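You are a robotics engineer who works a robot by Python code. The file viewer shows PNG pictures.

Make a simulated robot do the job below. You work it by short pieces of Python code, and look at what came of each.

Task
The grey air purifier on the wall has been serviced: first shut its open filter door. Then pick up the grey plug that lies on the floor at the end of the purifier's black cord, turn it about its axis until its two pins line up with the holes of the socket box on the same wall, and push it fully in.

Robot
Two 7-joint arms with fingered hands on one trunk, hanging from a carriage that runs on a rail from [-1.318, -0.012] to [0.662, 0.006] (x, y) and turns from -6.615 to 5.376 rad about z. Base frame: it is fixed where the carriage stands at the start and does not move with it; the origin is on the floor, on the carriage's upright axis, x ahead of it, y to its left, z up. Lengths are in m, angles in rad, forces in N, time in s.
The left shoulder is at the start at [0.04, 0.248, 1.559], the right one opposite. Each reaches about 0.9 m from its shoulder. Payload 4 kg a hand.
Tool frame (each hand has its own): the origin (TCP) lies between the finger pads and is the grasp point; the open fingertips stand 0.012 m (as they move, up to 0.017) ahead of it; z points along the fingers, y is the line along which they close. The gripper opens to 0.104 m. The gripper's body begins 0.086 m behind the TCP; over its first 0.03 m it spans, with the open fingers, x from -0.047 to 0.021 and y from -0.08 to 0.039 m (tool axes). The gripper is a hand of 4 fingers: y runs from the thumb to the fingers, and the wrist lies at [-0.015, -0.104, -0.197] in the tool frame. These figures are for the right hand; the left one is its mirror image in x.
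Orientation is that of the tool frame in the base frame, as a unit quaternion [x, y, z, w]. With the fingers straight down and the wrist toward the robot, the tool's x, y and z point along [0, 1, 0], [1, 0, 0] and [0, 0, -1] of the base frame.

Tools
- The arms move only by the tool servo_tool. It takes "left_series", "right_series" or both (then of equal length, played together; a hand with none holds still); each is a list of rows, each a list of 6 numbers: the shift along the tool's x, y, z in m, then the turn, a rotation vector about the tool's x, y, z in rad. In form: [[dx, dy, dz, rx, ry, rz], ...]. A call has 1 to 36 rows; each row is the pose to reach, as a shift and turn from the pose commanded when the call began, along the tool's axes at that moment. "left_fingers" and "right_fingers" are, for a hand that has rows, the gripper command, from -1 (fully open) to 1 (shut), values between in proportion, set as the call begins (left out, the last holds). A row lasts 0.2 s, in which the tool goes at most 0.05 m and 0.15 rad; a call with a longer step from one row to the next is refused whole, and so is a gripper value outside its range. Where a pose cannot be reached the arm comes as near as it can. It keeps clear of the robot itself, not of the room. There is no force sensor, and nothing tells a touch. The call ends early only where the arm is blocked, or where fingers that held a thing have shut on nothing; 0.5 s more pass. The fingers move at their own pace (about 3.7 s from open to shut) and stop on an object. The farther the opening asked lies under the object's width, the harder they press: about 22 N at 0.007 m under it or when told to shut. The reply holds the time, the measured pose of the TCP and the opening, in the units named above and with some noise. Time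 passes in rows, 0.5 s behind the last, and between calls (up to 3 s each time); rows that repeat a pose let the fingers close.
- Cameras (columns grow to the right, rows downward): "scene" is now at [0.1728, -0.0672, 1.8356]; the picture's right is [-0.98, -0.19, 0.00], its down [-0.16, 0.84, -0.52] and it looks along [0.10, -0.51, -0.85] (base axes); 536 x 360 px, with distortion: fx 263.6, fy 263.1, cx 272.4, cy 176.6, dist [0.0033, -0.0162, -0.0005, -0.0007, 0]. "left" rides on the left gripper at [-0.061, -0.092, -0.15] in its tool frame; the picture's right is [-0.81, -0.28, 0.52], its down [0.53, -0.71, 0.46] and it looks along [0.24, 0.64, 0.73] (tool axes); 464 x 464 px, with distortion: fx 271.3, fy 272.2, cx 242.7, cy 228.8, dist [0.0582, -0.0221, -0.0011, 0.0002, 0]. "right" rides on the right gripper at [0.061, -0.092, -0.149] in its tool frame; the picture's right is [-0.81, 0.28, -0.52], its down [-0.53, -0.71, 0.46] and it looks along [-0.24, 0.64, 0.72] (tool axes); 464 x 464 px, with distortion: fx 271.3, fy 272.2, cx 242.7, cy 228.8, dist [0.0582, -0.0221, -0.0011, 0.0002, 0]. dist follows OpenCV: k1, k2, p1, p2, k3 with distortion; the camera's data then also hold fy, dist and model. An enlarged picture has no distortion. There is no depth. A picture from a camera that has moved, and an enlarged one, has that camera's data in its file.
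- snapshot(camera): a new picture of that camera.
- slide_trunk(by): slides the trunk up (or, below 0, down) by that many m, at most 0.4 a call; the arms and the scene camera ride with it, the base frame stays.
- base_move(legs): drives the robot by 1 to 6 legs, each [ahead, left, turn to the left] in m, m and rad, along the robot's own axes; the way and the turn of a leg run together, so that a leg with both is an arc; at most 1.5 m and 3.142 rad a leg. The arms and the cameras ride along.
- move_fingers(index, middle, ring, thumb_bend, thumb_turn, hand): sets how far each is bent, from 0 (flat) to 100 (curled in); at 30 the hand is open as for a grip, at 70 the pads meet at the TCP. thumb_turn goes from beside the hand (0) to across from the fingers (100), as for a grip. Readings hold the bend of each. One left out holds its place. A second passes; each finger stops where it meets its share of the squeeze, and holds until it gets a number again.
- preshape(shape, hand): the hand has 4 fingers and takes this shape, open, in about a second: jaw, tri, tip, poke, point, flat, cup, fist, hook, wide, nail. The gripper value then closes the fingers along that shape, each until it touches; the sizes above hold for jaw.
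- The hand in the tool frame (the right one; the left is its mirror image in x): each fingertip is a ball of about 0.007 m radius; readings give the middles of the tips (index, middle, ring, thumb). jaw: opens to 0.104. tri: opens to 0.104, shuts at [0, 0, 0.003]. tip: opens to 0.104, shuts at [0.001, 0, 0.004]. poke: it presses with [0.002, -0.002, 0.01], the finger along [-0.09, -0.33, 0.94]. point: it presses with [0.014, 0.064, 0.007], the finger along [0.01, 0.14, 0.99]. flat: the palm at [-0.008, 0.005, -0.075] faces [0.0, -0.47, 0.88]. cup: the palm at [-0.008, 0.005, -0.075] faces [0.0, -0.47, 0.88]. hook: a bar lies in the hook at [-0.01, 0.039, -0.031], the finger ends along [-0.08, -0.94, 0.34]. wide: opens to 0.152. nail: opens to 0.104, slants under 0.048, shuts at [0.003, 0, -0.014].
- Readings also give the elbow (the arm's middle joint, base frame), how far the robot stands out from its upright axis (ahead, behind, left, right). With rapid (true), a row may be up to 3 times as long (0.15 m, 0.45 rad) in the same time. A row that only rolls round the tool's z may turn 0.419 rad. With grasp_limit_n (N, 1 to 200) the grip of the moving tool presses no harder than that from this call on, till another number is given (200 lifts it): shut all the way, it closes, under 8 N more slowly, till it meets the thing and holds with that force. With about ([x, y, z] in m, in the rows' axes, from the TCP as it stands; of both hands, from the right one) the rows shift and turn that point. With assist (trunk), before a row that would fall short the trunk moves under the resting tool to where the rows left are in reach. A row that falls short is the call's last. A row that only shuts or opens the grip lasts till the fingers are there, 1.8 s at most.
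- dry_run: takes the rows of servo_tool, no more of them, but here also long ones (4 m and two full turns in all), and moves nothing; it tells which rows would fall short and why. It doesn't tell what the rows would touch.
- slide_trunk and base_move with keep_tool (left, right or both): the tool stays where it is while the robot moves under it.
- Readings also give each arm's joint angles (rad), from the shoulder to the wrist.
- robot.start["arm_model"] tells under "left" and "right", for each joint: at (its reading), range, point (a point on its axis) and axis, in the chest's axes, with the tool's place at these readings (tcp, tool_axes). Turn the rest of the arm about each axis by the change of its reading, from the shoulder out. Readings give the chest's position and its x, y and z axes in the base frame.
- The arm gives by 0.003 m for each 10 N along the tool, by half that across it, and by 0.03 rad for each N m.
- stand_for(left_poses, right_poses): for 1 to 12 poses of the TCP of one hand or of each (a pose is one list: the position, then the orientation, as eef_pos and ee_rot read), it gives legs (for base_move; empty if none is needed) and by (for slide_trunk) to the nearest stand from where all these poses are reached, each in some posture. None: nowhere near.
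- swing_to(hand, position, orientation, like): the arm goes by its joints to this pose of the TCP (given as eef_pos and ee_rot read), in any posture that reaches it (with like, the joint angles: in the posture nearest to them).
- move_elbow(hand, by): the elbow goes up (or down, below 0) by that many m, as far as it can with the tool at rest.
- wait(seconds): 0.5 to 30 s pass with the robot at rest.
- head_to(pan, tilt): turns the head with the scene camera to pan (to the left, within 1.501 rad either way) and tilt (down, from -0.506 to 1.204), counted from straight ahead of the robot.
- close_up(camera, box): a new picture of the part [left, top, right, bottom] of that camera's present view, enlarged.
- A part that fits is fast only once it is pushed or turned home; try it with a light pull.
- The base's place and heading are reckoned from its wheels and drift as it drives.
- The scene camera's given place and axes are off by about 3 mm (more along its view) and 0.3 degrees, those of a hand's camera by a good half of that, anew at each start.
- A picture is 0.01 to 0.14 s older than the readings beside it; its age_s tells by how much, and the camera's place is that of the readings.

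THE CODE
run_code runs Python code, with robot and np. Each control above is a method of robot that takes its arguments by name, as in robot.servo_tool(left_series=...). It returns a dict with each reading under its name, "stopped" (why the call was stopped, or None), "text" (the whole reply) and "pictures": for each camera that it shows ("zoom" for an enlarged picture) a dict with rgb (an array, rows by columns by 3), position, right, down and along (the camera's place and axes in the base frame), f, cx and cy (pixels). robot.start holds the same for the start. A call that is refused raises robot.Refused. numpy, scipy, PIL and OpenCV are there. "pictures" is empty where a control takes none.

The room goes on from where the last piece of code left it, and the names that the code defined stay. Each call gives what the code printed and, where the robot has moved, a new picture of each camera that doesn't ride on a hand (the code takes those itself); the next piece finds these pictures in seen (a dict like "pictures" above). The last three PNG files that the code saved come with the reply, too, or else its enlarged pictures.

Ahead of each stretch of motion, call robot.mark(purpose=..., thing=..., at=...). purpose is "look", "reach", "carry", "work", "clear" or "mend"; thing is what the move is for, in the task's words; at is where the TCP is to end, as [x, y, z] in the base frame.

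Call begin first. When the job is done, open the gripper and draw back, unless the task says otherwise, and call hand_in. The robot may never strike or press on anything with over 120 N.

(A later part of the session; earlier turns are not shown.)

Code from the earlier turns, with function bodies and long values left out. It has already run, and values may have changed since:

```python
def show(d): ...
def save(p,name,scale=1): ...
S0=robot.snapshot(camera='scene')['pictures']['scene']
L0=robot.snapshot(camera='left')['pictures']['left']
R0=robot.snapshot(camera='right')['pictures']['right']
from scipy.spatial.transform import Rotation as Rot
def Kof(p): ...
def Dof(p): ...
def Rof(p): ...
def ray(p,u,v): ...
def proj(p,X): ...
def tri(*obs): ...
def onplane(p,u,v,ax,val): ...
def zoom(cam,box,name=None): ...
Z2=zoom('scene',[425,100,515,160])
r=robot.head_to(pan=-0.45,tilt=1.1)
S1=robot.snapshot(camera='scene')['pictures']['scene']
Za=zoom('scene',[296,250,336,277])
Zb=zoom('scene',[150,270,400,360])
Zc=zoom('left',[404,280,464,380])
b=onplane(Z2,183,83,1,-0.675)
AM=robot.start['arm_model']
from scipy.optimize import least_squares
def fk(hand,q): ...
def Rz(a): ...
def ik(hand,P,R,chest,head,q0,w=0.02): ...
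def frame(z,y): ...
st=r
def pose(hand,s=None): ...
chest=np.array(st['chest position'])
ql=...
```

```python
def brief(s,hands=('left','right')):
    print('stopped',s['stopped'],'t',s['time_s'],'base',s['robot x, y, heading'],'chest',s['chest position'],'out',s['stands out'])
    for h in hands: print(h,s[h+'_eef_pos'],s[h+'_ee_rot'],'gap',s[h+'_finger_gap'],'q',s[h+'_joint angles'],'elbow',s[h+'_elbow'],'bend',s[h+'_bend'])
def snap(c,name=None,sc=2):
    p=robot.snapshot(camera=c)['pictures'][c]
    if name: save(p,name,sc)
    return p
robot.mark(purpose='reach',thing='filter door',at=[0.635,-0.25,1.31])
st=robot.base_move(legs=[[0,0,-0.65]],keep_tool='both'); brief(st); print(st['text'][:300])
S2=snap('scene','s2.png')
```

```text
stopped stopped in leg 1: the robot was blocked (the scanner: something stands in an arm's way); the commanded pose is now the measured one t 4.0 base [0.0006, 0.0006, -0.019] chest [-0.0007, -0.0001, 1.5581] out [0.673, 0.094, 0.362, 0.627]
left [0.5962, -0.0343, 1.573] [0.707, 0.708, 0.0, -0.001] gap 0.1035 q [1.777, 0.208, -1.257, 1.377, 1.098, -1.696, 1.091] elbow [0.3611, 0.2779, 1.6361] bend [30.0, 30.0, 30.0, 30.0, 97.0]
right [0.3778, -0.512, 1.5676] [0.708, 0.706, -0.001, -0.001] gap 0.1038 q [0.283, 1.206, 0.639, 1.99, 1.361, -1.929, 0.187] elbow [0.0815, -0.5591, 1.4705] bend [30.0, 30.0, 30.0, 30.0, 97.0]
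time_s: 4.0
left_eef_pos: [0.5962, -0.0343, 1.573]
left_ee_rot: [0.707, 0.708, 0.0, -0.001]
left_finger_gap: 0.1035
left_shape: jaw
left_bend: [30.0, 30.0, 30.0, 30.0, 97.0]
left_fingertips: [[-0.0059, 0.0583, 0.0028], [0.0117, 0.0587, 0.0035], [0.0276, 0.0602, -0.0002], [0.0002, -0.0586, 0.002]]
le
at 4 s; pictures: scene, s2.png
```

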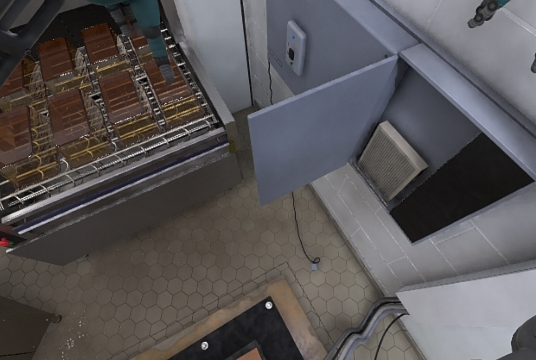

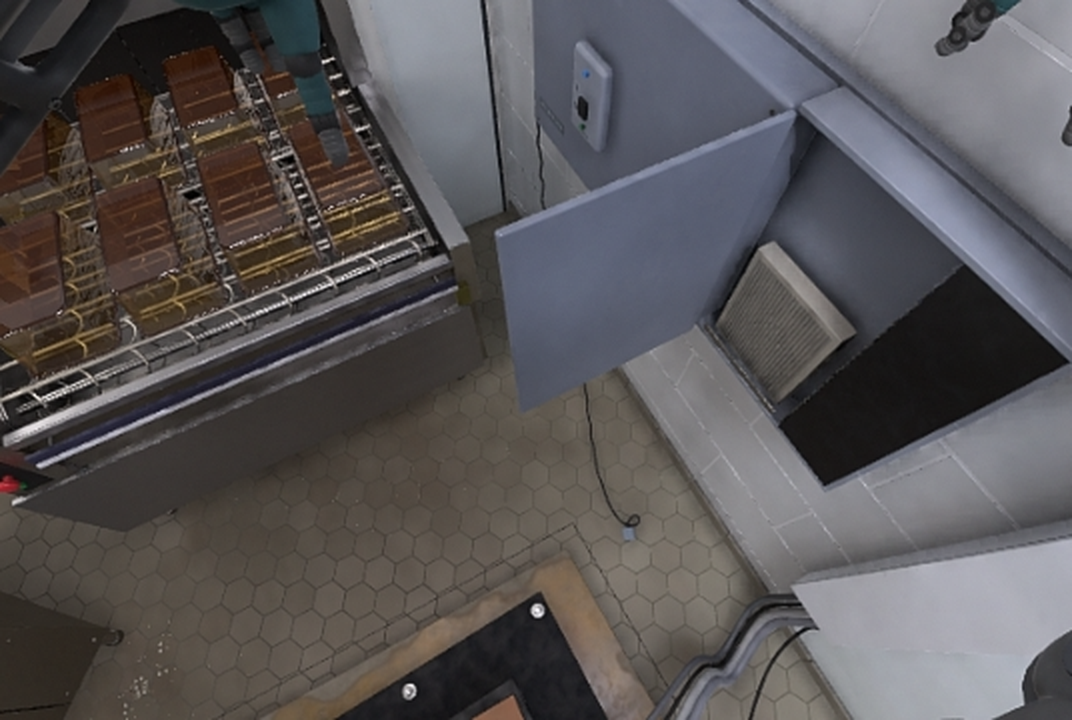

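```python
q0=np.array(st['right_joint angles'])
Rg=frame([0,0,-1],[-0.35,-0.94,0]);Pg=np.array([0.32,-0.38,0.033])
for xb in (0.33,0.4,0.46):
  for seed in ([0,0.1,0,0.6,1.3,-0.6,0],[0,0.1,0,0.6,-1.5,0.6,1.5],[0,0.1,0,0.6,0,-0.6,0],[0,0.1,0,0.6,2.5,0.6,-2.5]):
    q,e,er,pts=ik('right',Pg,Rg,np.array([xb,0,0.88]),-0.65,np.array(seed,float));print(xb,q,round(e,4),round(er,3),pts[3],pts[5])
print('insert')
for ydir in (1,-1):
  Ri=frame([0,-1,0],[ydir,0,0]);Pi=np.array([-0.272,-0.6,1.272])
  for xb in (-0.65,-0.5,-0.35):
    q,e,er,pts=ik('right',Pi,Ri,np.array([xb,0,1.5]),-0.65,np.array([0.3,0.3,0,1.6,1.0,-0.6,0.]));print(ydir,xb,q,round(e,4),round(er,3),pts[3],pts[5])
print('hang')
hd=st['robot x, y, heading'][2]
Rh=Rz(0.65+hd)@Rg;Ph=Rz(hd)@np.array([0.17,-0.36,0.80])
qh,e,er,pts=ik('right',Ph,Rh,chest,hd,np.array([-0.2,0.15,0,1.0,0.7,-0.8,0.]));print(qh,e,er,pts[3],pts[5])
for s in np.linspace(0,1,11):
    p,R,pts=fk('right',q0+(qh-q0)*s);C=Rz(hd);print(round(s,1),'tcp',C@p+chest,'z',C@R[:,2],'elbow',C@pts[3]+chest,'wrist',C@pts[5]+chest)
```

```text
0.33 [-0.0627 -0.1927  0.4586  0.582   1.4426  0.5787 -0.8074] 0.0002 0.001 [ 0.247  -0.1875  0.5579] [ 0.3423 -0.2768  0.23  ]
0.33 [-0.0851 -0.1449  0.2889  0.589  -1.52   -0.6256  2.3207] 0.0001 0.001 [ 0.2363 -0.1927  0.5564] [ 0.3422 -0.2772  0.2306]
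0.33 [-0.087   0.0343 -0.284   0.5936 -0.9972 -0.7839  2.392 ] 0.0004 0.003 [ 0.211  -0.2245  0.5541] [ 0.3425 -0.2776  0.231 ]
0.33 [-0.0966 -0.0165 -0.1224  0.5918  2.0037  0.7423 -0.7805] 0.0003 0.002 [ 0.2164 -0.214   0.5543] [ 0.3425 -0.2774  0.2308]
0.4 [-0.1922 -0.1835  0.5327  0.7116  1.4147  0.4629 -0.818 ] 0.0002 0.001 [ 0.2799 -0.1655  0.559 ] [ 0.3422 -0.2767  0.23  ]
0.4 [-0.2242 -0.1208  0.3482  0.7167 -1.5278 -0.5265  2.3044] 0.0001 0.001 [ 0.2642 -0.1726  0.5583] [ 0.3423 -0.2772  0.2305]
0.4 [-0.2419  0.0838 -0.1834  0.7201 -1.0576 -0.71    2.3866] 0.0003 0.003 [ 0.2301 -0.2098  0.5584] [ 0.3426 -0.2776  0.2309]
0.4 [-0.2474  0.032  -0.0512  0.7188  1.9741  0.6671 -0.7859] 0.0002 0.002 [ 0.2367 -0.1988  0.558 ] [ 0.3426 -0.2774  0.2307]
0.46 [-0.2748 -0.1412  0.5551  0.7424  1.3703  0.3847 -0.7416] 0.0002 0.001 [ 0.3097 -0.1604  0.5616] [ 0.3422 -0.2767  0.23  ]
0.46 [-0.312  -0.0695  0.3541  0.7477 -1.5435 -0.4578  2.3696] 0.0001 0.001 [ 0.2914 -0.1687  0.5624] [ 0.3424 -0.2773  0.2306]
0.46 [-0.0931 -0.2935  1.1796  0.7446  0.3105  0.2171 -0.2538] 0.0001 0.001 [ 0.3676 -0.158   0.5615] [ 0.3421 -0.2768  0.2302]
0.46 [-0.3376  0.084  -0.0286  0.7499  1.9418  0.6003 -0.7215] 0.0003 0.003 [ 0.2634 -0.1955  0.5647] [ 0.3427 -0.2775  0.2308]
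insert
1 -0.65 [ 0.383   0.3913 -0.6178  1.7485 -0.8393 -0.9589 -0.3105] 0.0001 0.001 [-0.7236 -0.3906  1.2248] [-0.3765 -0.4028  1.2872]
1 -0.5 [-0.1429  0.4446 -0.2213  2.1742 -0.8061 -0.7753 -0.4687] 0.0001 0.001 [-0.7091 -0.3205  1.2029] [-0.3765 -0.4029  1.2872]
1 -0.35 [-0.6149  0.1163  0.2856  2.4299 -0.3148 -0.3245 -1.0133] 0.0001 0.001 [-0.6248 -0.1611  1.2206] [-0.3765 -0.4029  1.2871]
-1 -0.65 [ 0.9229 -0.4014  0.2322  0.4775  1.1809  1.8148  0.1674] 0.0006 0.004 [-0.49   -0.2825  1.342 ] [-0.1689 -0.4022  1.2575]
-1 -0.5 [ 0.2969 -0.4014  0.0682  1.4704  1.1653  1.5423 -0.1778] 0.0001 0.001 [-0.4498 -0.1932  1.2226] [-0.1679 -0.4027  1.257 ]
-1 -0.35 [-0.0634 -0.4014  0.1396  1.9651  1.2425  1.2942 -0.2571] 0.0001 0.001 [-0.385  -0.1309  1.1984] [-0.1677 -0.4027  1.2569]
hang
[-0.5369 -0.1071  0.1734  1.3453 -0.956  -0.7046  1.7971] 0.00018729705199710414 0.0029845711179469804 [-0.1041 -0.217   1.2649] [ 0.1208 -0.2673  0.9977]
0.0 tcp [ 0.3783 -0.5115  1.5655] z [-0.0019  0.0002 -1.    ] elbow [ 0.08   -0.5596  1.4703] wrist [ 0.2744 -0.5269  1.763 ]
0.1 tcp [ 0.4258 -0.5441  1.4958] z [ 0.0279  0.1404 -0.9897] elbow [ 0.0818 -0.5435  1.4267] wrist [ 0.316  -0.5565  1.6903]
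0.2 tcp [ 0.4559 -0.5756  1.4105] z [ 0.0674  0.2183 -0.9735] elbow [ 0.0766 -0.522   1.3849] wrist [ 0.3467 -0.5749  1.6058]
0.3 tcp [ 0.465  -0.601   1.3144] z [ 0.1     0.2361 -0.9666] elbow [ 0.0648 -0.4953  1.3467] wrist [ 0.364  -0.5808  1.513 ]
0.4 tcp [ 0.4527 -0.6158  1.2143] z [ 0.112   0.2061 -0.9721] elbow [ 0.0472 -0.464   1.3135] wrist [ 0.3665 -0.5733  1.4163]
0.5 tcp [ 0.4218 -0.6166  1.1173] z [ 0.0996  0.1461 -0.9842] elbow [ 0.025  -0.4287  1.2864] wrist [ 0.3538 -0.5522  1.3205]
0.6 tcp [ 0.3772 -0.6014  1.0289] z [ 0.0695  0.0746 -0.9948] elbow [-0.0005 -0.3901  1.2664] wrist [ 0.3265 -0.5175  1.23  ]
0.7 tcp [ 0.3249 -0.569   0.9523] z [ 0.035   0.0092 -0.9993] elbow [-0.0278 -0.3488  1.2542] wrist [ 0.2865 -0.4702  1.1493]
0.8 tcp [ 0.2698 -0.5187  0.8884] z [ 0.009  -0.0337 -0.9994] elbow [-0.0552 -0.3057  1.25  ] wrist [ 0.2365 -0.4115  1.0819]
0.9 tcp [ 0.2154 -0.4501  0.8375] z [-0.0023 -0.0397 -0.9992] elbow [-0.0812 -0.2615  1.2537] wrist [ 0.1799 -0.3432  1.0308]
1.0 tcp [ 0.1632 -0.3633  0.8001] z [-0.0018  0.0024 -1.    ] elbow [-0.1041 -0.217   1.2649] wrist [ 0.1208 -0.2673  0.9977]
at 4 s; pictures: none, as the robot has not moved
```

```python
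from scipy.interpolate import CubicSpline, PchipInterpolator
from scipy.spatial.transform import Slerp, RotationSpline
BOX={'wall':([-3,-2,-1],[3,-0.668,3]),'purifier':([0.166,-0.7,0.84],[1.39,-0.555,1.40]),'duct':([-0.17,-0.7,0.3],[0.012,-0.612,3]),
 'door':([0.558,-0.56,0.84],[0.588,-0.15,1.392]),'socket':([-0.325,-0.7,1.22],[-0.222,-0.612,1.32]),'conv':([1.02,-0.27,0],[2,1.1,0.9]),'panel':([0.9,-0.6,0.98],[1.06,-0.515,1.25])}
def dbox(p,b): 
    lo,hi=np.array(b[0]),np.array(b[1]);d=np.maximum(lo-p,p-hi);return np.linalg.norm(np.maximum(d,0))+min(d.max(),0)
def spheres(hand,P,R,pts):
    s=1 if hand=='right' else -1;o=[]
    for t in np.linspace(0,1,5): o.append(('upper',pts[1]+(pts[3]-pts[1])*t,0.068))
    for t in np.linspace(0.2,1,5): o.append(('fore',pts[3]+(pts[5]-pts[3])*t,0.052))
    for nm,l,rr in [('cam',[0.061,-0.092,-0.15],0.035),('palm',[-0.012,-0.02,-0.11],0.05),('palm',[-0.012,-0.06,-0.15],0.045),('fing',[-0.012,0.04,-0.05],0.037),('fing',[-0.012,0.04,-0.02],0.03),('thumb',[0,-0.05,-0.02],0.022)]:
        o.append((nm,P+R@(np.array(l)*[s,1,1]),rr))
    return o
def clear(hand,P,R,pts,skip=()):
    return min((round(dbox(p,b)-rr,3),nm,k) for nm,p,rr in spheres(hand,P,R,pts) for k,b in BOX.items() if k not in skip)
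def path(wps,n,ease=True):
    Ps=np.array([w[0] for w in wps],float);Rs=Rot.from_matrix([w[1] for w in wps])
    seg=[max(np.linalg.norm(Ps[i+1]-Ps[i])/0.05,(Rs[i+1]*Rs[i].inv()).magnitude()/0.15,1e-3) for i in range(len(wps)-1)]
    T=np.r_[0,np.cumsum(seg)]
    v=np.ones(n)
    if ease and n>=6: v[0]=v[-1]=0.4;v[1]=v[-2]=0.75
    t=np.minimum(np.cumsum(v)/v.sum()*T[-1],T[-1])
    if len(wps)==2: return list(zip(Ps[0]+np.outer(t/T[-1],Ps[1]-Ps[0]),Slerp(T,Rs)(t).as_matrix()))
    return list(zip(PchipInterpolator(T,Ps)(t),RotationSpline(T,Rs)(t).as_matrix()))
def rows(P0,R0,pl): return [[float(x) for x in np.r_[R0.T@(P-P0),Rot.from_matrix(R0.T@R).as_rotvec()]] for P,R in pl]
def steps(rw):
    a=np.vstack([np.zeros(6),rw]);d=np.diff(a,axis=0);return np.linalg.norm(d[:,:3],axis=1).max().round(4),np.linalg.norm(d[:,3:],axis=1).max().round(4)
def sim(hand,pl,q=None,ch=None,hd=None,every=2,skip=()):
    q=np.array(st[hand+'_joint angles']) if q is None else q
    ch=np.array(st['chest position']) if ch is None else np.array(ch); hd=st['robot x, y, heading'][2] if hd is None else hd
    for i,(P,R) in enumerate(pl):
        q,e,er,pts=ik(hand,P,R,ch,hd,q)
        if i%every==every-1 or i==len(pl)-1: print(i,P.round(3),q.round(2),'err',round(e,3),round(er,2),'elb',pts[3].round(3),'wr',pts[5].round(3),clear(hand,P,R,pts,skip))
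    return q
def yawdown(a): return frame([0,0,-1],[np.cos(a),np.sin(a),0])
P0,R0_=pose('right')
wps=[(P0,R0_),([0.43,-0.27,1.49],frame([0.1,0.3,-1],[1,0.15,0])),([0.40,-0.17,1.27],frame([0.05,0.25,-1],[1,-0.1,0])),([0.31,-0.25,0.98],yawdown(-0.7)),(Ph,Rh)]
plR=path(wps,28);print(steps(rows(P0,R0_,plR)));sim('right',plR)
print(robot.dry_run(right_series=rows(P0,R0_,plR))['text'])
```

```text
(np.float64(0.0469), np.float64(0.0958))
1 [ 0.394 -0.457  1.564] [ 0.33  1.23  0.52  2.07  1.43 -1.84  0.34] err 0.0 0.0 elb [ 0.084 -0.561  1.479] wr [ 0.286 -0.485  1.758] (np.float64(0.02), 'upper', 'duct')
3 [ 0.416 -0.371  1.544] [ 0.39  1.22  0.34  2.2   1.46 -1.67  0.53] err 0.0 0.0 elb [ 0.094 -0.558  1.475] wr [ 0.301 -0.425  1.728] (np.float64(0.03), 'upper', 'duct')
5 [ 0.428 -0.302  1.512] [ 0.41  1.15  0.18  2.31  1.38 -1.54  0.67] err 0.0 0.0 elb [ 0.107 -0.549  1.454] wr [ 0.309 -0.377  1.686] (np.float64(0.012), 'upper', 'purifier')
7 [ 0.429 -0.251  1.471] [ 0.38  1.09  0.06  2.41  1.24 -1.46  0.79] err 0.0 0.0 elb [ 0.113 -0.539  1.43 ] wr [ 0.31  -0.335  1.641] (np.float64(-0.004), 'upper', 'purifier')
9 [ 0.421 -0.206  1.401] [ 0.29  1.01 -0.14  2.51  0.96 -1.41  0.94] err 0.0 0.0 elb [ 0.109 -0.524  1.399] wr [ 0.303 -0.286  1.573] (np.float64(-0.003), 'upper', 'purifier')
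11 [ 0.408 -0.176  1.316] [ 0.21  0.92 -0.39  2.51  0.61 -1.42  1.06] err 0.002 0.01 elb [ 0.1   -0.5    1.361] wr [ 0.296 -0.24   1.497] (np.float64(0.018), 'upper', 'purifier')
13 [ 0.394 -0.172  1.238] [ 0.08  0.86 -0.55  2.47  0.3  -1.42  1.18] err 0.0 0.0 elb [ 0.075 -0.485  1.337] wr [ 0.28  -0.212  1.426] (np.float64(0.047), 'upper', 'purifier')
15 [ 0.375 -0.186  1.159] [-0.03  0.82 -0.66  2.37  0.04 -1.41  1.3 ] err 0.0 0.0 elb [ 0.047 -0.473  1.322] wr [ 0.265 -0.198  1.354] (np.float64(0.075), 'upper', 'duct')
17 [ 0.351 -0.21   1.081] [-0.14  0.77 -0.72  2.22 -0.17 -1.38  1.45] err 0.0 0.0 elb [ 0.02 -0.46  1.31] wr [ 0.247 -0.192  1.278] (np.float64(0.084), 'upper', 'duct')
19 [ 0.323 -0.239  1.008] [-0.21  0.71 -0.75  2.04 -0.32 -1.36  1.62] err 0.0 0.0 elb [-0.002 -0.443  1.299] wr [ 0.229 -0.193  1.205] (np.float64(0.101), 'upper', 'duct')
21 [ 0.29  -0.267  0.943] [-0.27  0.64 -0.74  1.85 -0.41 -1.32  1.81] err 0.0 0.0 elb [-0.02  -0.424  1.289] wr [ 0.207 -0.2    1.14 ] (np.float64(0.12), 'upper', 'duct')
23 [ 0.246 -0.3    0.883] [-0.33  0.58 -0.71  1.67 -0.47 -1.26  2.02] err 0.0 0.0 elb [-0.038 -0.409  1.284] wr [ 0.178 -0.219  1.08 ] (np.float64(0.135), 'upper', 'duct')
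25 [ 0.195 -0.339  0.829] [-0.38  0.53 -0.67  1.47 -0.49 -1.17  2.24] err 0.0 0.0 elb [-0.052 -0.396  1.28 ] wr [ 0.142 -0.248  1.026] (np.float64(0.137), 'fing', 'purifier')
27 [ 0.163 -0.363  0.8  ] [-0.39  0.5  -0.64  1.34 -0.5  -1.1   2.35] err 0.0 0.0 elb [-0.057 -0.387  1.278] wr [ 0.12  -0.267  0.997] (np.float64(0.113), 'fing', 'purifier')
right hand would fall short: row 11, 12, 13, 14, 15 (row 11: joint 4 at its end (1 is at the shoulder); short by 0.035 m and 0.035 rad; another posture of the arm reaches the last pose; with assist the robot looks for a place from which the rows are in reach)
right fingertips at the last pose, as now bent (base frame): [[0.186, -0.419, 0.796], [0.17, -0.425, 0.795], [0.153, -0.429, 0.799], [0.148, -0.308, 0.797]]
at 4 s; pictures: scene
```

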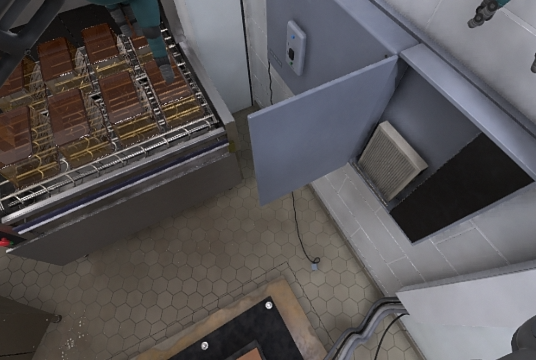

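```python
H=np.array([0.575,-0.555,0]);Ft=np.array([-0.028,0.06,0.0])
def doorpose(ph,off,r=0.32):
    a=np.radians(ph);s=np.clip(1-ph/90,0,1)
    pit=np.radians(25+33*s)
    R=frame([0,-np.sin(pit),-np.cos(pit)],[0,-1,0.3])
    R=Rot.from_rotvec([0,0.12*(1-s),0]).as_matrix()@R
    F=H+(r-0.02*s)*np.array([-np.cos(a),np.sin(a),0])+(0.007+off)*np.array([np.sin(a),np.cos(a),0])+[0,0,1.345-0.045*s]
    return F-R@Ft,R
P1,R1=doorpose(90,0.035)
wps=[(P0,R0_),([0.56,-0.36,1.53],Slerp([0,1],Rot.from_matrix([R0_,R1]))(0.35).as_matrix()),(P1+[0,-0.01,0.10],Slerp([0,1],Rot.from_matrix([R0_,R1]))(0.85).as_matrix()),(P1,R1)]
plR=path(wps,18);print(steps(rows(P0,R0_,plR)));q1=sim('right',plR)
PL0,RL0=pose('left')
plL=path([(PL0,RL0),([0.52,0.27,1.57],RL0)],10);plL+= [plL[-1]]*8; print(steps(rows(PL0,RL0,plL)));sim('left',plL,every=5)
print(robot.dry_run(right_series=rows(P0,R0_,plR),left_series=rows(PL0,RL0,plL))['text'])
sw=[doorpose(ph,0) for ph in np.linspace(90,0,16)]
print('sweep');sim('right',sw,q=q1,skip=('door',))
print('sweep elbow down');q2=ik('right',P1,R1,chest,hd,np.array([1.0,-0.2,-0.2,0.9,0.5,-1.2,2.0]))[0];sim('right',sw,q=q2,skip=('door',))
```

```text
(np.float64(0.041), np.float64(0.1178))
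1 [ 0.418 -0.485  1.565] [ 0.32  1.37  0.43  2.01  1.36 -1.75  0.38] err 0.0 0.0 elb [ 0.072 -0.57   1.516] wr [ 0.311 -0.485  1.761] (np.float64(0.005), 'upper', 'duct')
3 [ 0.483 -0.438  1.555] [-0.05  1.86  0.43  1.99  1.48 -1.31  0.76] err 0.0 0.0 elb [ 0.062 -0.557  1.662] wr [ 0.372 -0.412  1.748] (np.float64(0.006), 'upper', 'duct')
5 [ 0.535 -0.391  1.541] [-0.31  2.18  0.53  1.93  1.46 -1.21  1.12] err 0.0 0.0 elb [ 0.116 -0.508  1.738] wr [ 0.425 -0.338  1.729] (np.float64(0.079), 'upper', 'duct')
7 [ 0.571 -0.343  1.524] [-0.5   2.45  0.6   1.84  1.45 -1.25  1.44] err 0.0 0.0 elb [ 0.177 -0.445  1.776] wr [ 0.469 -0.26   1.705] (np.float64(0.125), 'thumb', 'door')
9 [ 0.603 -0.285  1.5  ] [-0.87  2.57  0.96  1.67  1.3  -1.61  1.67] err 0.0 0.0 elb [ 0.262 -0.409  1.728] wr [ 0.516 -0.171  1.671] (np.float64(0.095), 'thumb', 'door')
11 [ 0.629 -0.23   1.468] [-1.15  2.57  1.24  1.64  1.09 -1.81  1.85] err 0.028 0.16 elb [ 0.299 -0.406  1.666] wr [ 0.521 -0.134  1.638] (np.float64(0.06), 'thumb', 'door')
13 [ 0.641 -0.194  1.427] [-1.15  2.57  1.18  1.69  1.15 -1.75  2.09] err 0.062 0.35 elb [ 0.299 -0.407  1.664] wr [ 0.514 -0.132  1.609] (np.float64(0.032), 'thumb', 'door')
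15 [ 0.642 -0.183  1.365] [-1.15  2.57  1.07  1.72  1.23 -1.68  2.31] err 0.084 0.47 elb [ 0.3   -0.408  1.661] wr [ 0.511 -0.142  1.568] (np.float64(0.02), 'fing', 'door')
17 [ 0.642 -0.181  1.316] [-1.15  2.57  0.99  1.73  1.28 -1.59  2.44] err 0.098 0.54 elb [ 0.3   -0.409  1.659] wr [ 0.51  -0.153  1.537] (np.float64(0.012), 'fing', 'door')
(np.float64(0.0378), np.float64(0.0))
4 [0.558 0.118 1.572] [ 1.71  0.65 -1.17  1.77  1.19 -1.74  1.03] err 0.0 0.0 elb [0.318 0.416 1.609] wr [0.454 0.132 1.769] (np.float64(0.314), 'fing', 'door')
9 [0.52 0.27 1.57] [ 1.65  1.08 -1.06  1.96  1.32 -1.68  0.81] err 0.0 0.0 elb [0.223 0.518 1.587] wr [0.416 0.285 1.767] (np.float64(0.445), 'fing', 'door')
14 [0.52 0.27 1.57] [ 1.65  1.08 -1.06  1.96  1.32 -1.68  0.81] err 0.0 0.0 elb [0.223 0.518 1.587] wr [0.416 0.285 1.767] (np.float64(0.445), 'fing', 'door')
17 [0.52 0.27 1.57] [ 1.65  1.08 -1.06  1.96  1.32 -1.68  0.81] err 0.0 0.0 elb [0.223 0.518 1.587] wr [0.416 0.285 1.767] (np.float64(0.445), 'fing', 'door')
every row is in reach
left fingertips at the last pose, as now bent (base frame): [[0.578, 0.264, 1.567], [0.579, 0.281, 1.566], [0.58, 0.298, 1.57], [0.461, 0.27, 1.568]]
right fingertips at the last pose, as now bent (base frame): [[0.65, -0.235, 1.338], [0.633, -0.236, 1.339], [0.616, -0.235, 1.345], [0.638, -0.129, 1.29]]
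sweep
1 [ 0.573 -0.184  1.312] [-1.15  2.57  0.99  1.85  1.33 -1.73  2.54] err 0.083 0.47 elb [ 0.3   -0.409  1.659] wr [ 0.476 -0.134  1.526] (np.float64(0.191), 'upper', 'wall')
3 [ 0.509 -0.201  1.302] [-1.15  2.57  0.96  1.97  1.36 -1.85  2.67] err 0.072 0.4 elb [ 0.3   -0.41   1.658] wr [ 0.438 -0.123  1.505] (np.float64(0.19), 'upper', 'wall')
5 [ 0.449 -0.232  1.293] [-1.15  2.57  0.89  2.08  1.38 -1.95  2.8 ] err 0.061 0.33 elb [ 0.3   -0.411  1.656] wr [ 0.4   -0.123  1.478] (np.float64(0.189), 'upper', 'wall')
7 [ 0.398 -0.274  1.283] [-1.15  2.57  0.79  2.18  1.39 -2.01  2.94] err 0.048 0.28 elb [ 0.3   -0.413  1.654] wr [ 0.366 -0.136  1.445] (np.float64(0.187), 'upper', 'wall')
9 [ 0.356 -0.326  1.274] [-1.15  2.57  0.64  2.23  1.36 -2.01  3.  ] err 0.033 0.24 elb [ 0.299 -0.415  1.65 ] wr [ 0.341 -0.163  1.407] (np.float64(0.185), 'fing', 'purifier')
11 [ 0.325 -0.385  1.266] [-1.15  2.57  0.47  2.24  1.3  -2.01  3.  ] err 0.026 0.22 elb [ 0.298 -0.419  1.647] wr [ 0.326 -0.202  1.37 ] (np.float64(0.129), 'fing', 'purifier')
13 [ 0.308 -0.45   1.257] [-1.15  2.55  0.3   2.22  1.2  -2.01  3.  ] err 0.026 0.2 elb [ 0.293 -0.428  1.643] wr [ 0.315 -0.25   1.339] (np.float64(0.068), 'fing', 'purifier')
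15 [ 0.303 -0.516  1.249] [-1.15  2.41  0.16  2.18  0.98 -2.01  3.  ] err 0.023 0.19 elb [ 0.267 -0.466  1.63 ] wr [ 0.302 -0.312  1.314] (np.float64(0.005), 'fing', 'purifier')
sweep elbow down
1 [ 0.573 -0.184  1.312] [ 1.33 -0.4  -0.51  0.03 -0.61 -2.01  1.8 ] err 0.048 0.13 elb [ 0.328 -0.114  1.513] wr [0.644 0.009 1.418] (np.float64(0.296), 'upper', 'duct')
3 [ 0.509 -0.201  1.302] [ 1.27 -0.4   1.7   0.03 -2.86 -2.01  1.83] err 0.097 0.2 elb [ 0.332 -0.156  1.462] wr [ 0.638 -0.007  1.37 ] (np.float64(0.292), 'upper', 'purifier')
5 [ 0.449 -0.232  1.293] [ 1.17 -0.4   1.61  0.12 -2.86 -2.01  1.85] err 0.139 0.3 elb [ 0.323 -0.156  1.437] wr [ 0.629 -0.036  1.31 ] (np.float64(0.273), 'fing', 'purifier')
7 [ 0.398 -0.274  1.283] [ 1.06 -0.4   1.49  0.28 -2.86 -2.01  1.9 ] err 0.161 0.44 elb [ 0.308 -0.156  1.407] wr [ 0.613 -0.089  1.242] (np.float64(0.234), 'fing', 'purifier')
9 [ 0.356 -0.326  1.274] [-0.22 -0.4  -0.21  2.06 -1.88 -1.59  1.22] err 0.0 0.0 elb [ 0.001 -0.116  1.263] wr [ 0.345 -0.113  1.341] (np.float64(0.185), 'fing', 'purifier')
11 [ 0.325 -0.385  1.266] [-0.33 -0.3  -0.12  2.15 -1.82 -1.51  1.28] err 0.0 0.0 elb [-0.035 -0.149  1.256] wr [ 0.312 -0.168  1.316] (np.float64(0.129), 'fing', 'purifier')
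13 [ 0.308 -0.45   1.257] [-0.38 -0.2   0.01  2.16 -1.73 -1.43  1.36] err 0.0 0.0 elb [-0.055 -0.185  1.251] wr [ 0.293 -0.229  1.291] (np.float64(0.068), 'fing', 'purifier')
15 [ 0.303 -0.516  1.249] [-0.38 -0.09  0.16  2.1  -1.66 -1.36  1.45] err 0.0 0.0 elb [-0.057 -0.222  1.247] wr [ 0.288 -0.294  1.265] (np.float64(0.005), 'fing', 'purifier')
at 4 s; pictures: scene
```

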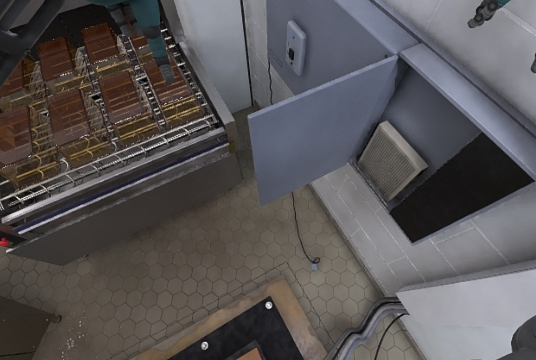

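```python
HD=-0.65
def doorL(ph,off,r=0.315):
    a=np.radians(ph);s=np.clip(1-ph/90,0,1)
    R=Rz(np.radians(42)*s)@frame([-0.8,-0.5,-0.3],[0.53,-0.85,0])
    return H+r*np.array([-np.cos(a),np.sin(a),0])+(0.017+off)*np.array([np.sin(a),np.cos(a),0])+[0,0,1.31],R
PD,RD=doorL(90,0.035)
Cb=Rz(hd-HD)
plL=path([(PL0,RL0),(Cb@np.array([0.66,-0.06,1.34]),Cb@RD)],16);plL+=[plL[-1]]*20
wps=[(P0,R0_),([0.55,-0.22,1.56],frame([0.25,0.2,-0.95],[1,0.3,0])),([0.59,0.01,1.38],frame([0.35,0.2,-0.9],[1,0.3,0])),([0.43,-0.05,1.06],frame([0.1,0.1,-1],[1,-0.1,0])),(Ph,Rh)]
plR=path(wps,36);print(steps(rows(P0,R0_,plR)),steps(rows(PL0,RL0,plL)));qr=sim('right',plR);ql=sim('left',plL[:16])
print(min(np.linalg.norm(a[0]-b[0]) for a,b in zip(plL,plR)))
print(robot.dry_run(right_series=rows(P0,R0_,plR),left_series=rows(PL0,RL0,plL))['text'])
sim('left',[doorL(90,0.035)]+[doorL(p,0) for p in np.linspace(90,0,10)],q=ql,hd=HD,every=1,skip=('door',))
```

```text
(np.float64(0.0528), np.float64(0.1156)) (np.float64(0.0309), np.float64(0.0918))
1 [ 0.412 -0.467  1.567] [ 0.35  1.28  0.46  2.02  1.43 -1.77  0.3 ] err 0.0 0.0 elb [ 0.081 -0.565  1.494] wr [ 0.301 -0.492  1.76 ] (np.float64(0.016), 'upper', 'duct')
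3 [ 0.466 -0.391  1.566] [ 0.75  1.24 -0.03  2.04  1.39 -1.62  0.41] err 0.0 0.0 elb [ 0.125 -0.557  1.501] wr [ 0.344 -0.434  1.749] (np.float64(0.041), 'upper', 'purifier')
5 [ 0.511 -0.317  1.564] [ 0.94  1.03 -0.24  2.03  1.24 -1.6   0.47] err 0.0 0.0 elb [ 0.187 -0.526  1.479] wr [ 0.379 -0.377  1.735] (np.float64(0.016), 'upper', 'purifier')
7 [ 0.543 -0.245  1.561] [ 1.01  0.87 -0.38  2.03  1.11 -1.54  0.52] err 0.0 0.0 elb [ 0.231 -0.492  1.466] wr [ 0.404 -0.319  1.72 ] (np.float64(0.023), 'upper', 'purifier')
9 [ 0.562 -0.168  1.547] [ 1.03  0.72 -0.51  2.05  0.93 -1.47  0.6 ] err 0.0 0.0 elb [ 0.263 -0.456  1.451] wr [ 0.415 -0.251  1.695] (np.float64(0.044), 'upper', 'purifier')
11 [ 0.577 -0.079  1.498] [ 1.    0.56 -0.69  2.04  0.66 -1.39  0.71] err 0.0 0.0 elb [ 0.285 -0.408  1.423] wr [ 0.424 -0.164  1.637] (np.float64(0.08), 'upper', 'purifier')
13 [ 0.587 -0.01   1.43 ] [ 0.93  0.42 -0.86  1.97  0.4  -1.31  0.81] err 0.0 0.0 elb [ 0.29  -0.365  1.392] wr [ 0.43  -0.092  1.566] (np.float64(0.109), 'thumb', 'door')
15 [0.589 0.01  1.364] [ 0.84  0.38 -0.94  1.92  0.25 -1.25  0.88] err 0.0 0.0 elb [ 0.276 -0.352  1.366] wr [ 0.431 -0.066  1.503] (np.float64(0.09), 'palm', 'door')
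17 [0.567 0.003 1.289] [ 0.72  0.41 -1.    1.92  0.14 -1.22  0.96] err 0.0 0.0 elb [ 0.248 -0.359  1.338] wr [ 0.414 -0.064  1.438] (np.float64(0.076), 'palm', 'door')
19 [ 0.525 -0.011  1.205] [ 0.57  0.45 -1.05  1.93  0.02 -1.21  1.08] err 0.0 0.0 elb [ 0.21  -0.369  1.311] wr [ 0.38  -0.066  1.367] (np.float64(0.083), 'palm', 'door')
21 [ 0.475 -0.03   1.124] [ 0.42  0.48 -1.09  1.92 -0.1  -1.22  1.21] err 0.0 0.0 elb [ 0.168 -0.377  1.29 ] wr [ 0.341 -0.07   1.299] (np.float64(0.078), 'fing', 'door')
23 [ 0.428 -0.051  1.057] [ 0.29  0.49 -1.12  1.87 -0.21 -1.24  1.37] err 0.0 0.0 elb [ 0.13  -0.379  1.275] wr [ 0.304 -0.073  1.242] (np.float64(0.087), 'fing', 'door')
25 [ 0.385 -0.081  1.   ] [ 0.17  0.49 -1.11  1.81 -0.31 -1.27  1.55] err 0.0 0.0 elb [ 0.095 -0.38   1.266] wr [ 0.269 -0.082  1.192] (np.float64(0.11), 'fing', 'door')
27 [ 0.34  -0.125  0.947] [ 0.05  0.51 -1.09  1.74 -0.41 -1.28  1.76] err 0.0 0.0 elb [ 0.059 -0.384  1.263] wr [ 0.232 -0.101  1.142] (np.float64(0.133), 'upper', 'purifier')
29 [ 0.293 -0.18   0.898] [-0.07  0.53 -1.05  1.65 -0.46 -1.29  1.98] err 0.0 0.0 elb [ 0.028 -0.39   1.264] wr [ 0.197 -0.132  1.095] (np.float64(0.147), 'upper', 'purifier')
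31 [ 0.244 -0.246  0.855] [-0.16  0.55 -0.99  1.54 -0.47 -1.27  2.2 ] err 0.0 0.0 elb [ 0.001 -0.397  1.27 ] wr [ 0.165 -0.174  1.052] (np.float64(0.147), 'upper', 'duct')
33 [ 0.193 -0.318  0.818] [-0.24  0.58 -0.91  1.42 -0.43 -1.21  2.39] err 0.0 0.0 elb [-0.019 -0.406  1.278] wr [ 0.136 -0.229  1.015] (np.float64(0.138), 'upper', 'duct')
35 [ 0.163 -0.363  0.8  ] [-0.28  0.6  -0.86  1.34 -0.38 -1.16  2.48] err 0.0 0.0 elb [-0.027 -0.412  1.283] wr [ 0.12  -0.267  0.997] (np.float64(0.113), 'fing', 'purifier')
1 [ 0.594 -0.004  1.554] [ 1.7   0.35 -1.21  1.51  1.13 -1.63  1.1 ] err 0.0 0.0 elb [0.357 0.325 1.608] wr [0.494 0.033 1.751] (np.float64(0.215), 'fing', 'door')
3 [0.59  0.048 1.522] [ 1.54  0.58 -1.12  1.68  1.2  -1.48  1.07] err 0.0 0.0 elb [0.333 0.397 1.563] wr [0.499 0.124 1.712] (np.float64(0.23), 'fing', 'door')
5 [0.586 0.101 1.489] [ 1.37  0.79 -1.03  1.77  1.33 -1.29  0.97] err 0.0 0.0 elb [0.293 0.456 1.525] wr [0.506 0.212 1.666] (np.float64(0.259), 'fing', 'door')
7 [0.582 0.153 1.457] [ 1.19  0.97 -0.94  1.77  1.54 -1.11  0.77] err 0.0 0.0 elb [0.246 0.496 1.498] wr [0.514 0.297 1.613] (np.float64(0.297), 'fing', 'door')
9 [0.578 0.206 1.424] [ 0.99  1.07 -0.83  1.69  1.84 -1.    0.47] err 0.0 0.0 elb [0.207 0.518 1.479] wr [0.522 0.378 1.555] (np.float64(0.341), 'fing', 'door')
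11 [0.574 0.258 1.391] [ 0.8   1.09 -0.72  1.52  2.14 -1.04  0.15] err 0.0 0.0 elb [0.186 0.523 1.459] wr [0.53  0.453 1.492] (np.float64(0.39), 'fing', 'door')
13 [0.571 0.311 1.359] [ 0.7   1.03 -0.63  1.27  2.35 -1.21 -0.1 ] err 0.0 0.0 elb [0.186 0.514 1.434] wr [0.538 0.522 1.425] (np.float64(0.439), 'fing', 'door')
15 [0.568 0.341 1.34 ] [ 0.7   0.96 -0.61  1.07  2.42 -1.36 -0.2 ] err 0.0 0.0 elb [0.197 0.501 1.422] wr [0.543 0.559 1.385] (np.float64(0.468), 'fing', 'door')
0.3272785369107374
every row is in reach
left fingertips at the last pose, as now bent (base frame): [[0.621, 0.314, 1.345], [0.624, 0.318, 1.328], [0.628, 0.325, 1.313], [0.514, 0.36, 1.339]]
right fingertips at the last pose, as now bent (base frame): [[0.186, -0.419, 0.796], [0.17, -0.425, 0.795], [0.153, -0.429, 0.799], [0.148, -0.308, 0.797]]
0 [ 0.627 -0.24   1.31 ] [ 0.87  0.62 -0.76  0.95  2.26 -1.15 -0.15] err 0.0 0.0 elb [0.465 0.174 1.397] wr [ 0.735 -0.049  1.355] (np.float64(0.263), 'fing', 'purifier')
1 [ 0.592 -0.24   1.31 ] [ 0.78  0.69 -0.75  1.16  2.26 -1.04 -0.09] err 0.0 0.0 elb [0.457 0.204 1.386] wr [ 0.7   -0.049  1.355] (np.float64(0.263), 'fing', 'purifier')
2 [ 0.537 -0.242  1.31 ] [ 0.63  0.82 -0.76  1.5   2.23 -0.78  0.04] err 0.0 0.0 elb [0.442 0.255 1.38 ] wr [ 0.629 -0.043  1.355] (np.float64(0.265), 'fing', 'purifier')
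3 [ 0.483 -0.253  1.31 ] [ 0.57  0.9  -0.84  1.75  2.12 -0.51  0.19] err 0.0 0.0 elb [0.435 0.282 1.385] wr [ 0.559 -0.048  1.355] (np.float64(0.257), 'fing', 'purifier')
4 [ 0.432 -0.274  1.31 ] [ 0.7   0.96 -1.11  1.92  1.83 -0.2   0.56] err 0.0 0.0 elb [0.448 0.284 1.407] wr [ 0.491 -0.063  1.355] (np.float64(0.24), 'fing', 'purifier')
5 [ 0.386 -0.303  1.31 ] [ 0.32  0.68 -0.71  2.02  0.96 -0.44  1.14] err 0.0 0.0 elb [0.378 0.259 1.313] wr [ 0.427 -0.088  1.355] (np.float64(0.214), 'fing', 'purifier')
6 [ 0.345 -0.339  1.31 ] [ 0.19  0.41 -0.65  2.05  0.57 -0.59  1.29] err 0.0 0.0 elb [0.314 0.215 1.263] wr [ 0.368 -0.122  1.355] (np.float64(0.181), 'fing', 'purifier')
7 [ 0.311 -0.383  1.31 ] [ 0.12  0.17 -0.67  2.01  0.27 -0.66  1.35] err 0.0 0.0 elb [0.254 0.164 1.241] wr [ 0.317 -0.164  1.355] (np.float64(0.142), 'fing', 'purifier')
8 [ 0.285 -0.431  1.31 ] [ 0.09 -0.05 -0.69  1.89  0.   -0.67  1.39] err 0.0 0.0 elb [0.2   0.112 1.238] wr [ 0.273 -0.213  1.355] (np.float64(0.097), 'fing', 'purifier')
9 [ 0.268 -0.484  1.31 ] [ 0.08 -0.27 -0.69  1.72 -0.24 -0.63  1.45] err 0.0 0.0 elb [0.155 0.061 1.253] wr [ 0.238 -0.266  1.355] (np.float64(0.049), 'fing', 'purifier')
10 [ 0.26  -0.538  1.31 ] [ 0.17 -0.4  -0.71  1.49 -0.53 -0.59  1.71] err 0.0 0.0 elb [0.151 0.014 1.275] wr [ 0.213 -0.324  1.356] (np.float64(-0.002), 'fing', 'purifier')
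at 4 s; pictures: scene
```

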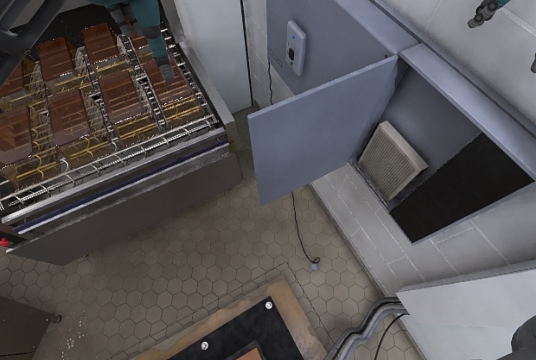

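```python
robot.mark(purpose='look',thing='free room on the left',at=[0.596,-0.034,1.573])
st=robot.head_to(pan=1.2,tilt=0.95)
S3=snap('scene','s3.png')
```

```text
at 6 s; pictures: scene, s3.png
```

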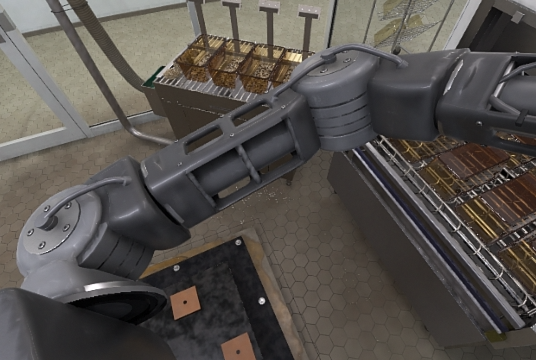

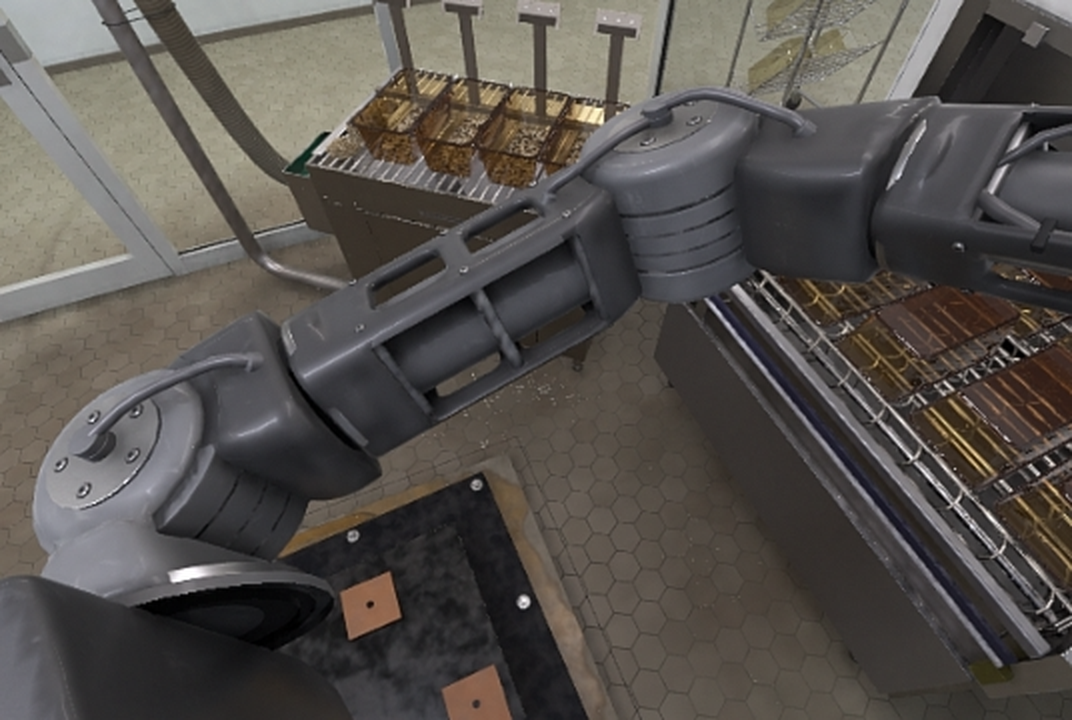

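```python
print('shim',tri((S3,494/2,666/2),(S1,466/2,707/2)),'bolt',tri((S3,523/2,602/2),(S1,409/2,686/2)))
HD=-0.75
def doorL(ph,off,r=0.315):
    a=np.radians(ph);s=np.clip(1-ph/90,0,1)
    R=Rz(np.radians(30)*s)@frame([-0.8,-0.5,-0.3],[0.53,-0.85,0])
    return H+r*np.array([-np.cos(a),np.sin(a),0])+(0.017+off)*np.array([np.sin(a),np.cos(a),0])+[0,0,1.31],R
PD,RD=doorL(90,0.035);Cb=Rz(hd-HD)
P0,R0_=pose('right');PL0,RL0=pose('left')
Rh=Cb@Rg;Ph=Rz(hd)@np.array([0.17,-0.33,0.80])
plL=path([(PL0,RL0),(Cb@np.array([0.68,-0.10,1.34]),Cb@RD)],14)
wps=[(P0,R0_),([0.56,-0.22,1.62],frame([0.25,0.2,-0.95],[1,0.3,0])),([0.59,0.01,1.40],frame([0.35,0.2,-0.9],[1,0.3,0])),([0.43,-0.05,1.06],frame([0.1,0.1,-1],[1,-0.1,0])),(Ph,Rh)]
plR=path(wps,42);print(steps(rows(P0,R0_,plR)),steps(rows(PL0,RL0,plL)));qr=sim('right',plR[:14])
robot.mark(purpose='reach',thing='filter door',at=[float(x) for x in PD])
st=robot.servo_tool(right_series=rows(P0,R0_,plR[:14]),left_series=rows(PL0,RL0,plL),left_fingers=0.8);brief(st)
if st['stopped'] is None and st['right_elbow'][1]>-0.45:
    st=robot.servo_tool(right_series=rows(*plR[13],plR[14:]));brief(st)
```

```text
shim (array([0.117 , 0.2533, 0.1352]), [0.0043, 0.0043]) bolt (array([0.2383, 0.3548, 0.2358]), [0.0058, 0.0058])
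(np.float64(0.0459), np.float64(0.0956)) (np.float64(0.0387), np.float64(0.105))
1 [ 0.41  -0.473  1.585] [ 0.36  1.36  0.45  1.98  1.48 -1.75  0.3 ] err 0.0 0.0 elb [ 0.074 -0.57   1.517] wr [ 0.299 -0.496  1.778] (np.float64(0.006), 'upper', 'duct')
3 [ 0.461 -0.408  1.605] [ 0.12  1.76  0.43  1.95  1.76 -1.28  0.38] err 0.0 0.0 elb [ 0.047 -0.566  1.635] wr [ 0.341 -0.446  1.79 ] (np.float64(-0.01), 'upper', 'duct')
5 [ 0.505 -0.344  1.615] [-0.1   1.97  0.53  1.92  1.88 -1.01  0.42] err 0.0 0.0 elb [ 0.069 -0.542  1.696] wr [ 0.377 -0.398  1.791] (np.float64(0.022), 'upper', 'duct')
7 [ 0.539 -0.282  1.619] [-0.24  2.12  0.61  1.9   1.92 -0.82  0.48] err 0.0 0.0 elb [ 0.098 -0.518  1.731] wr [ 0.404 -0.35   1.784] (np.float64(0.059), 'upper', 'duct')
9 [ 0.559 -0.223  1.62 ] [-0.33  2.24  0.66  1.9   1.9  -0.67  0.59] err 0.0 0.0 elb [ 0.122 -0.493  1.756] wr [ 0.418 -0.301  1.775] (np.float64(0.094), 'upper', 'duct')
11 [ 0.571 -0.158  1.602] [-0.37  2.41  0.65  1.94  1.74 -0.5   0.85] err 0.0 0.0 elb [ 0.145 -0.455  1.785] wr [ 0.423 -0.242  1.748] (np.float64(0.138), 'upper', 'duct')
13 [ 0.58  -0.086  1.552] [-0.53  2.55  0.73  1.98  1.24 -0.46  1.41] err 0.0 0.0 elb [ 0.192 -0.416  1.789] wr [ 0.427 -0.172  1.691] (np.float64(0.146), 'thumb', 'door')
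stopped stopped in row 4 (right hand): the arm was blocked; the commanded pose is now the measured one t 8.0 base [0.0007, 0.0006, -0.019] chest [-0.0006, -0.0001, 1.5579] out [0.647, 0.094, 0.412, 0.636]
left [0.5929, -0.0009, 1.5558] [0.712, 0.701, -0.04, 0.03] gap 0.0114 q [1.686, 0.358, -1.197, 1.529, 1.112, -1.637, 1.11] elbow [0.3604, 0.3272, 1.6089] bend [69.0, 67.0, 66.0, 65.0, 100.0]
right [0.4041, -0.4783, 1.5814] [0.697, 0.717, 0.015, 0.003] gap 0.1039 q [0.374, 1.312, 0.464, 1.983, 1.447, -1.798, 0.276] elbow [0.0784, -0.5662, 1.5043] bend [30.0, 30.0, 30.0, 30.0, 97.0]
at 8 s; pictures: scene
```

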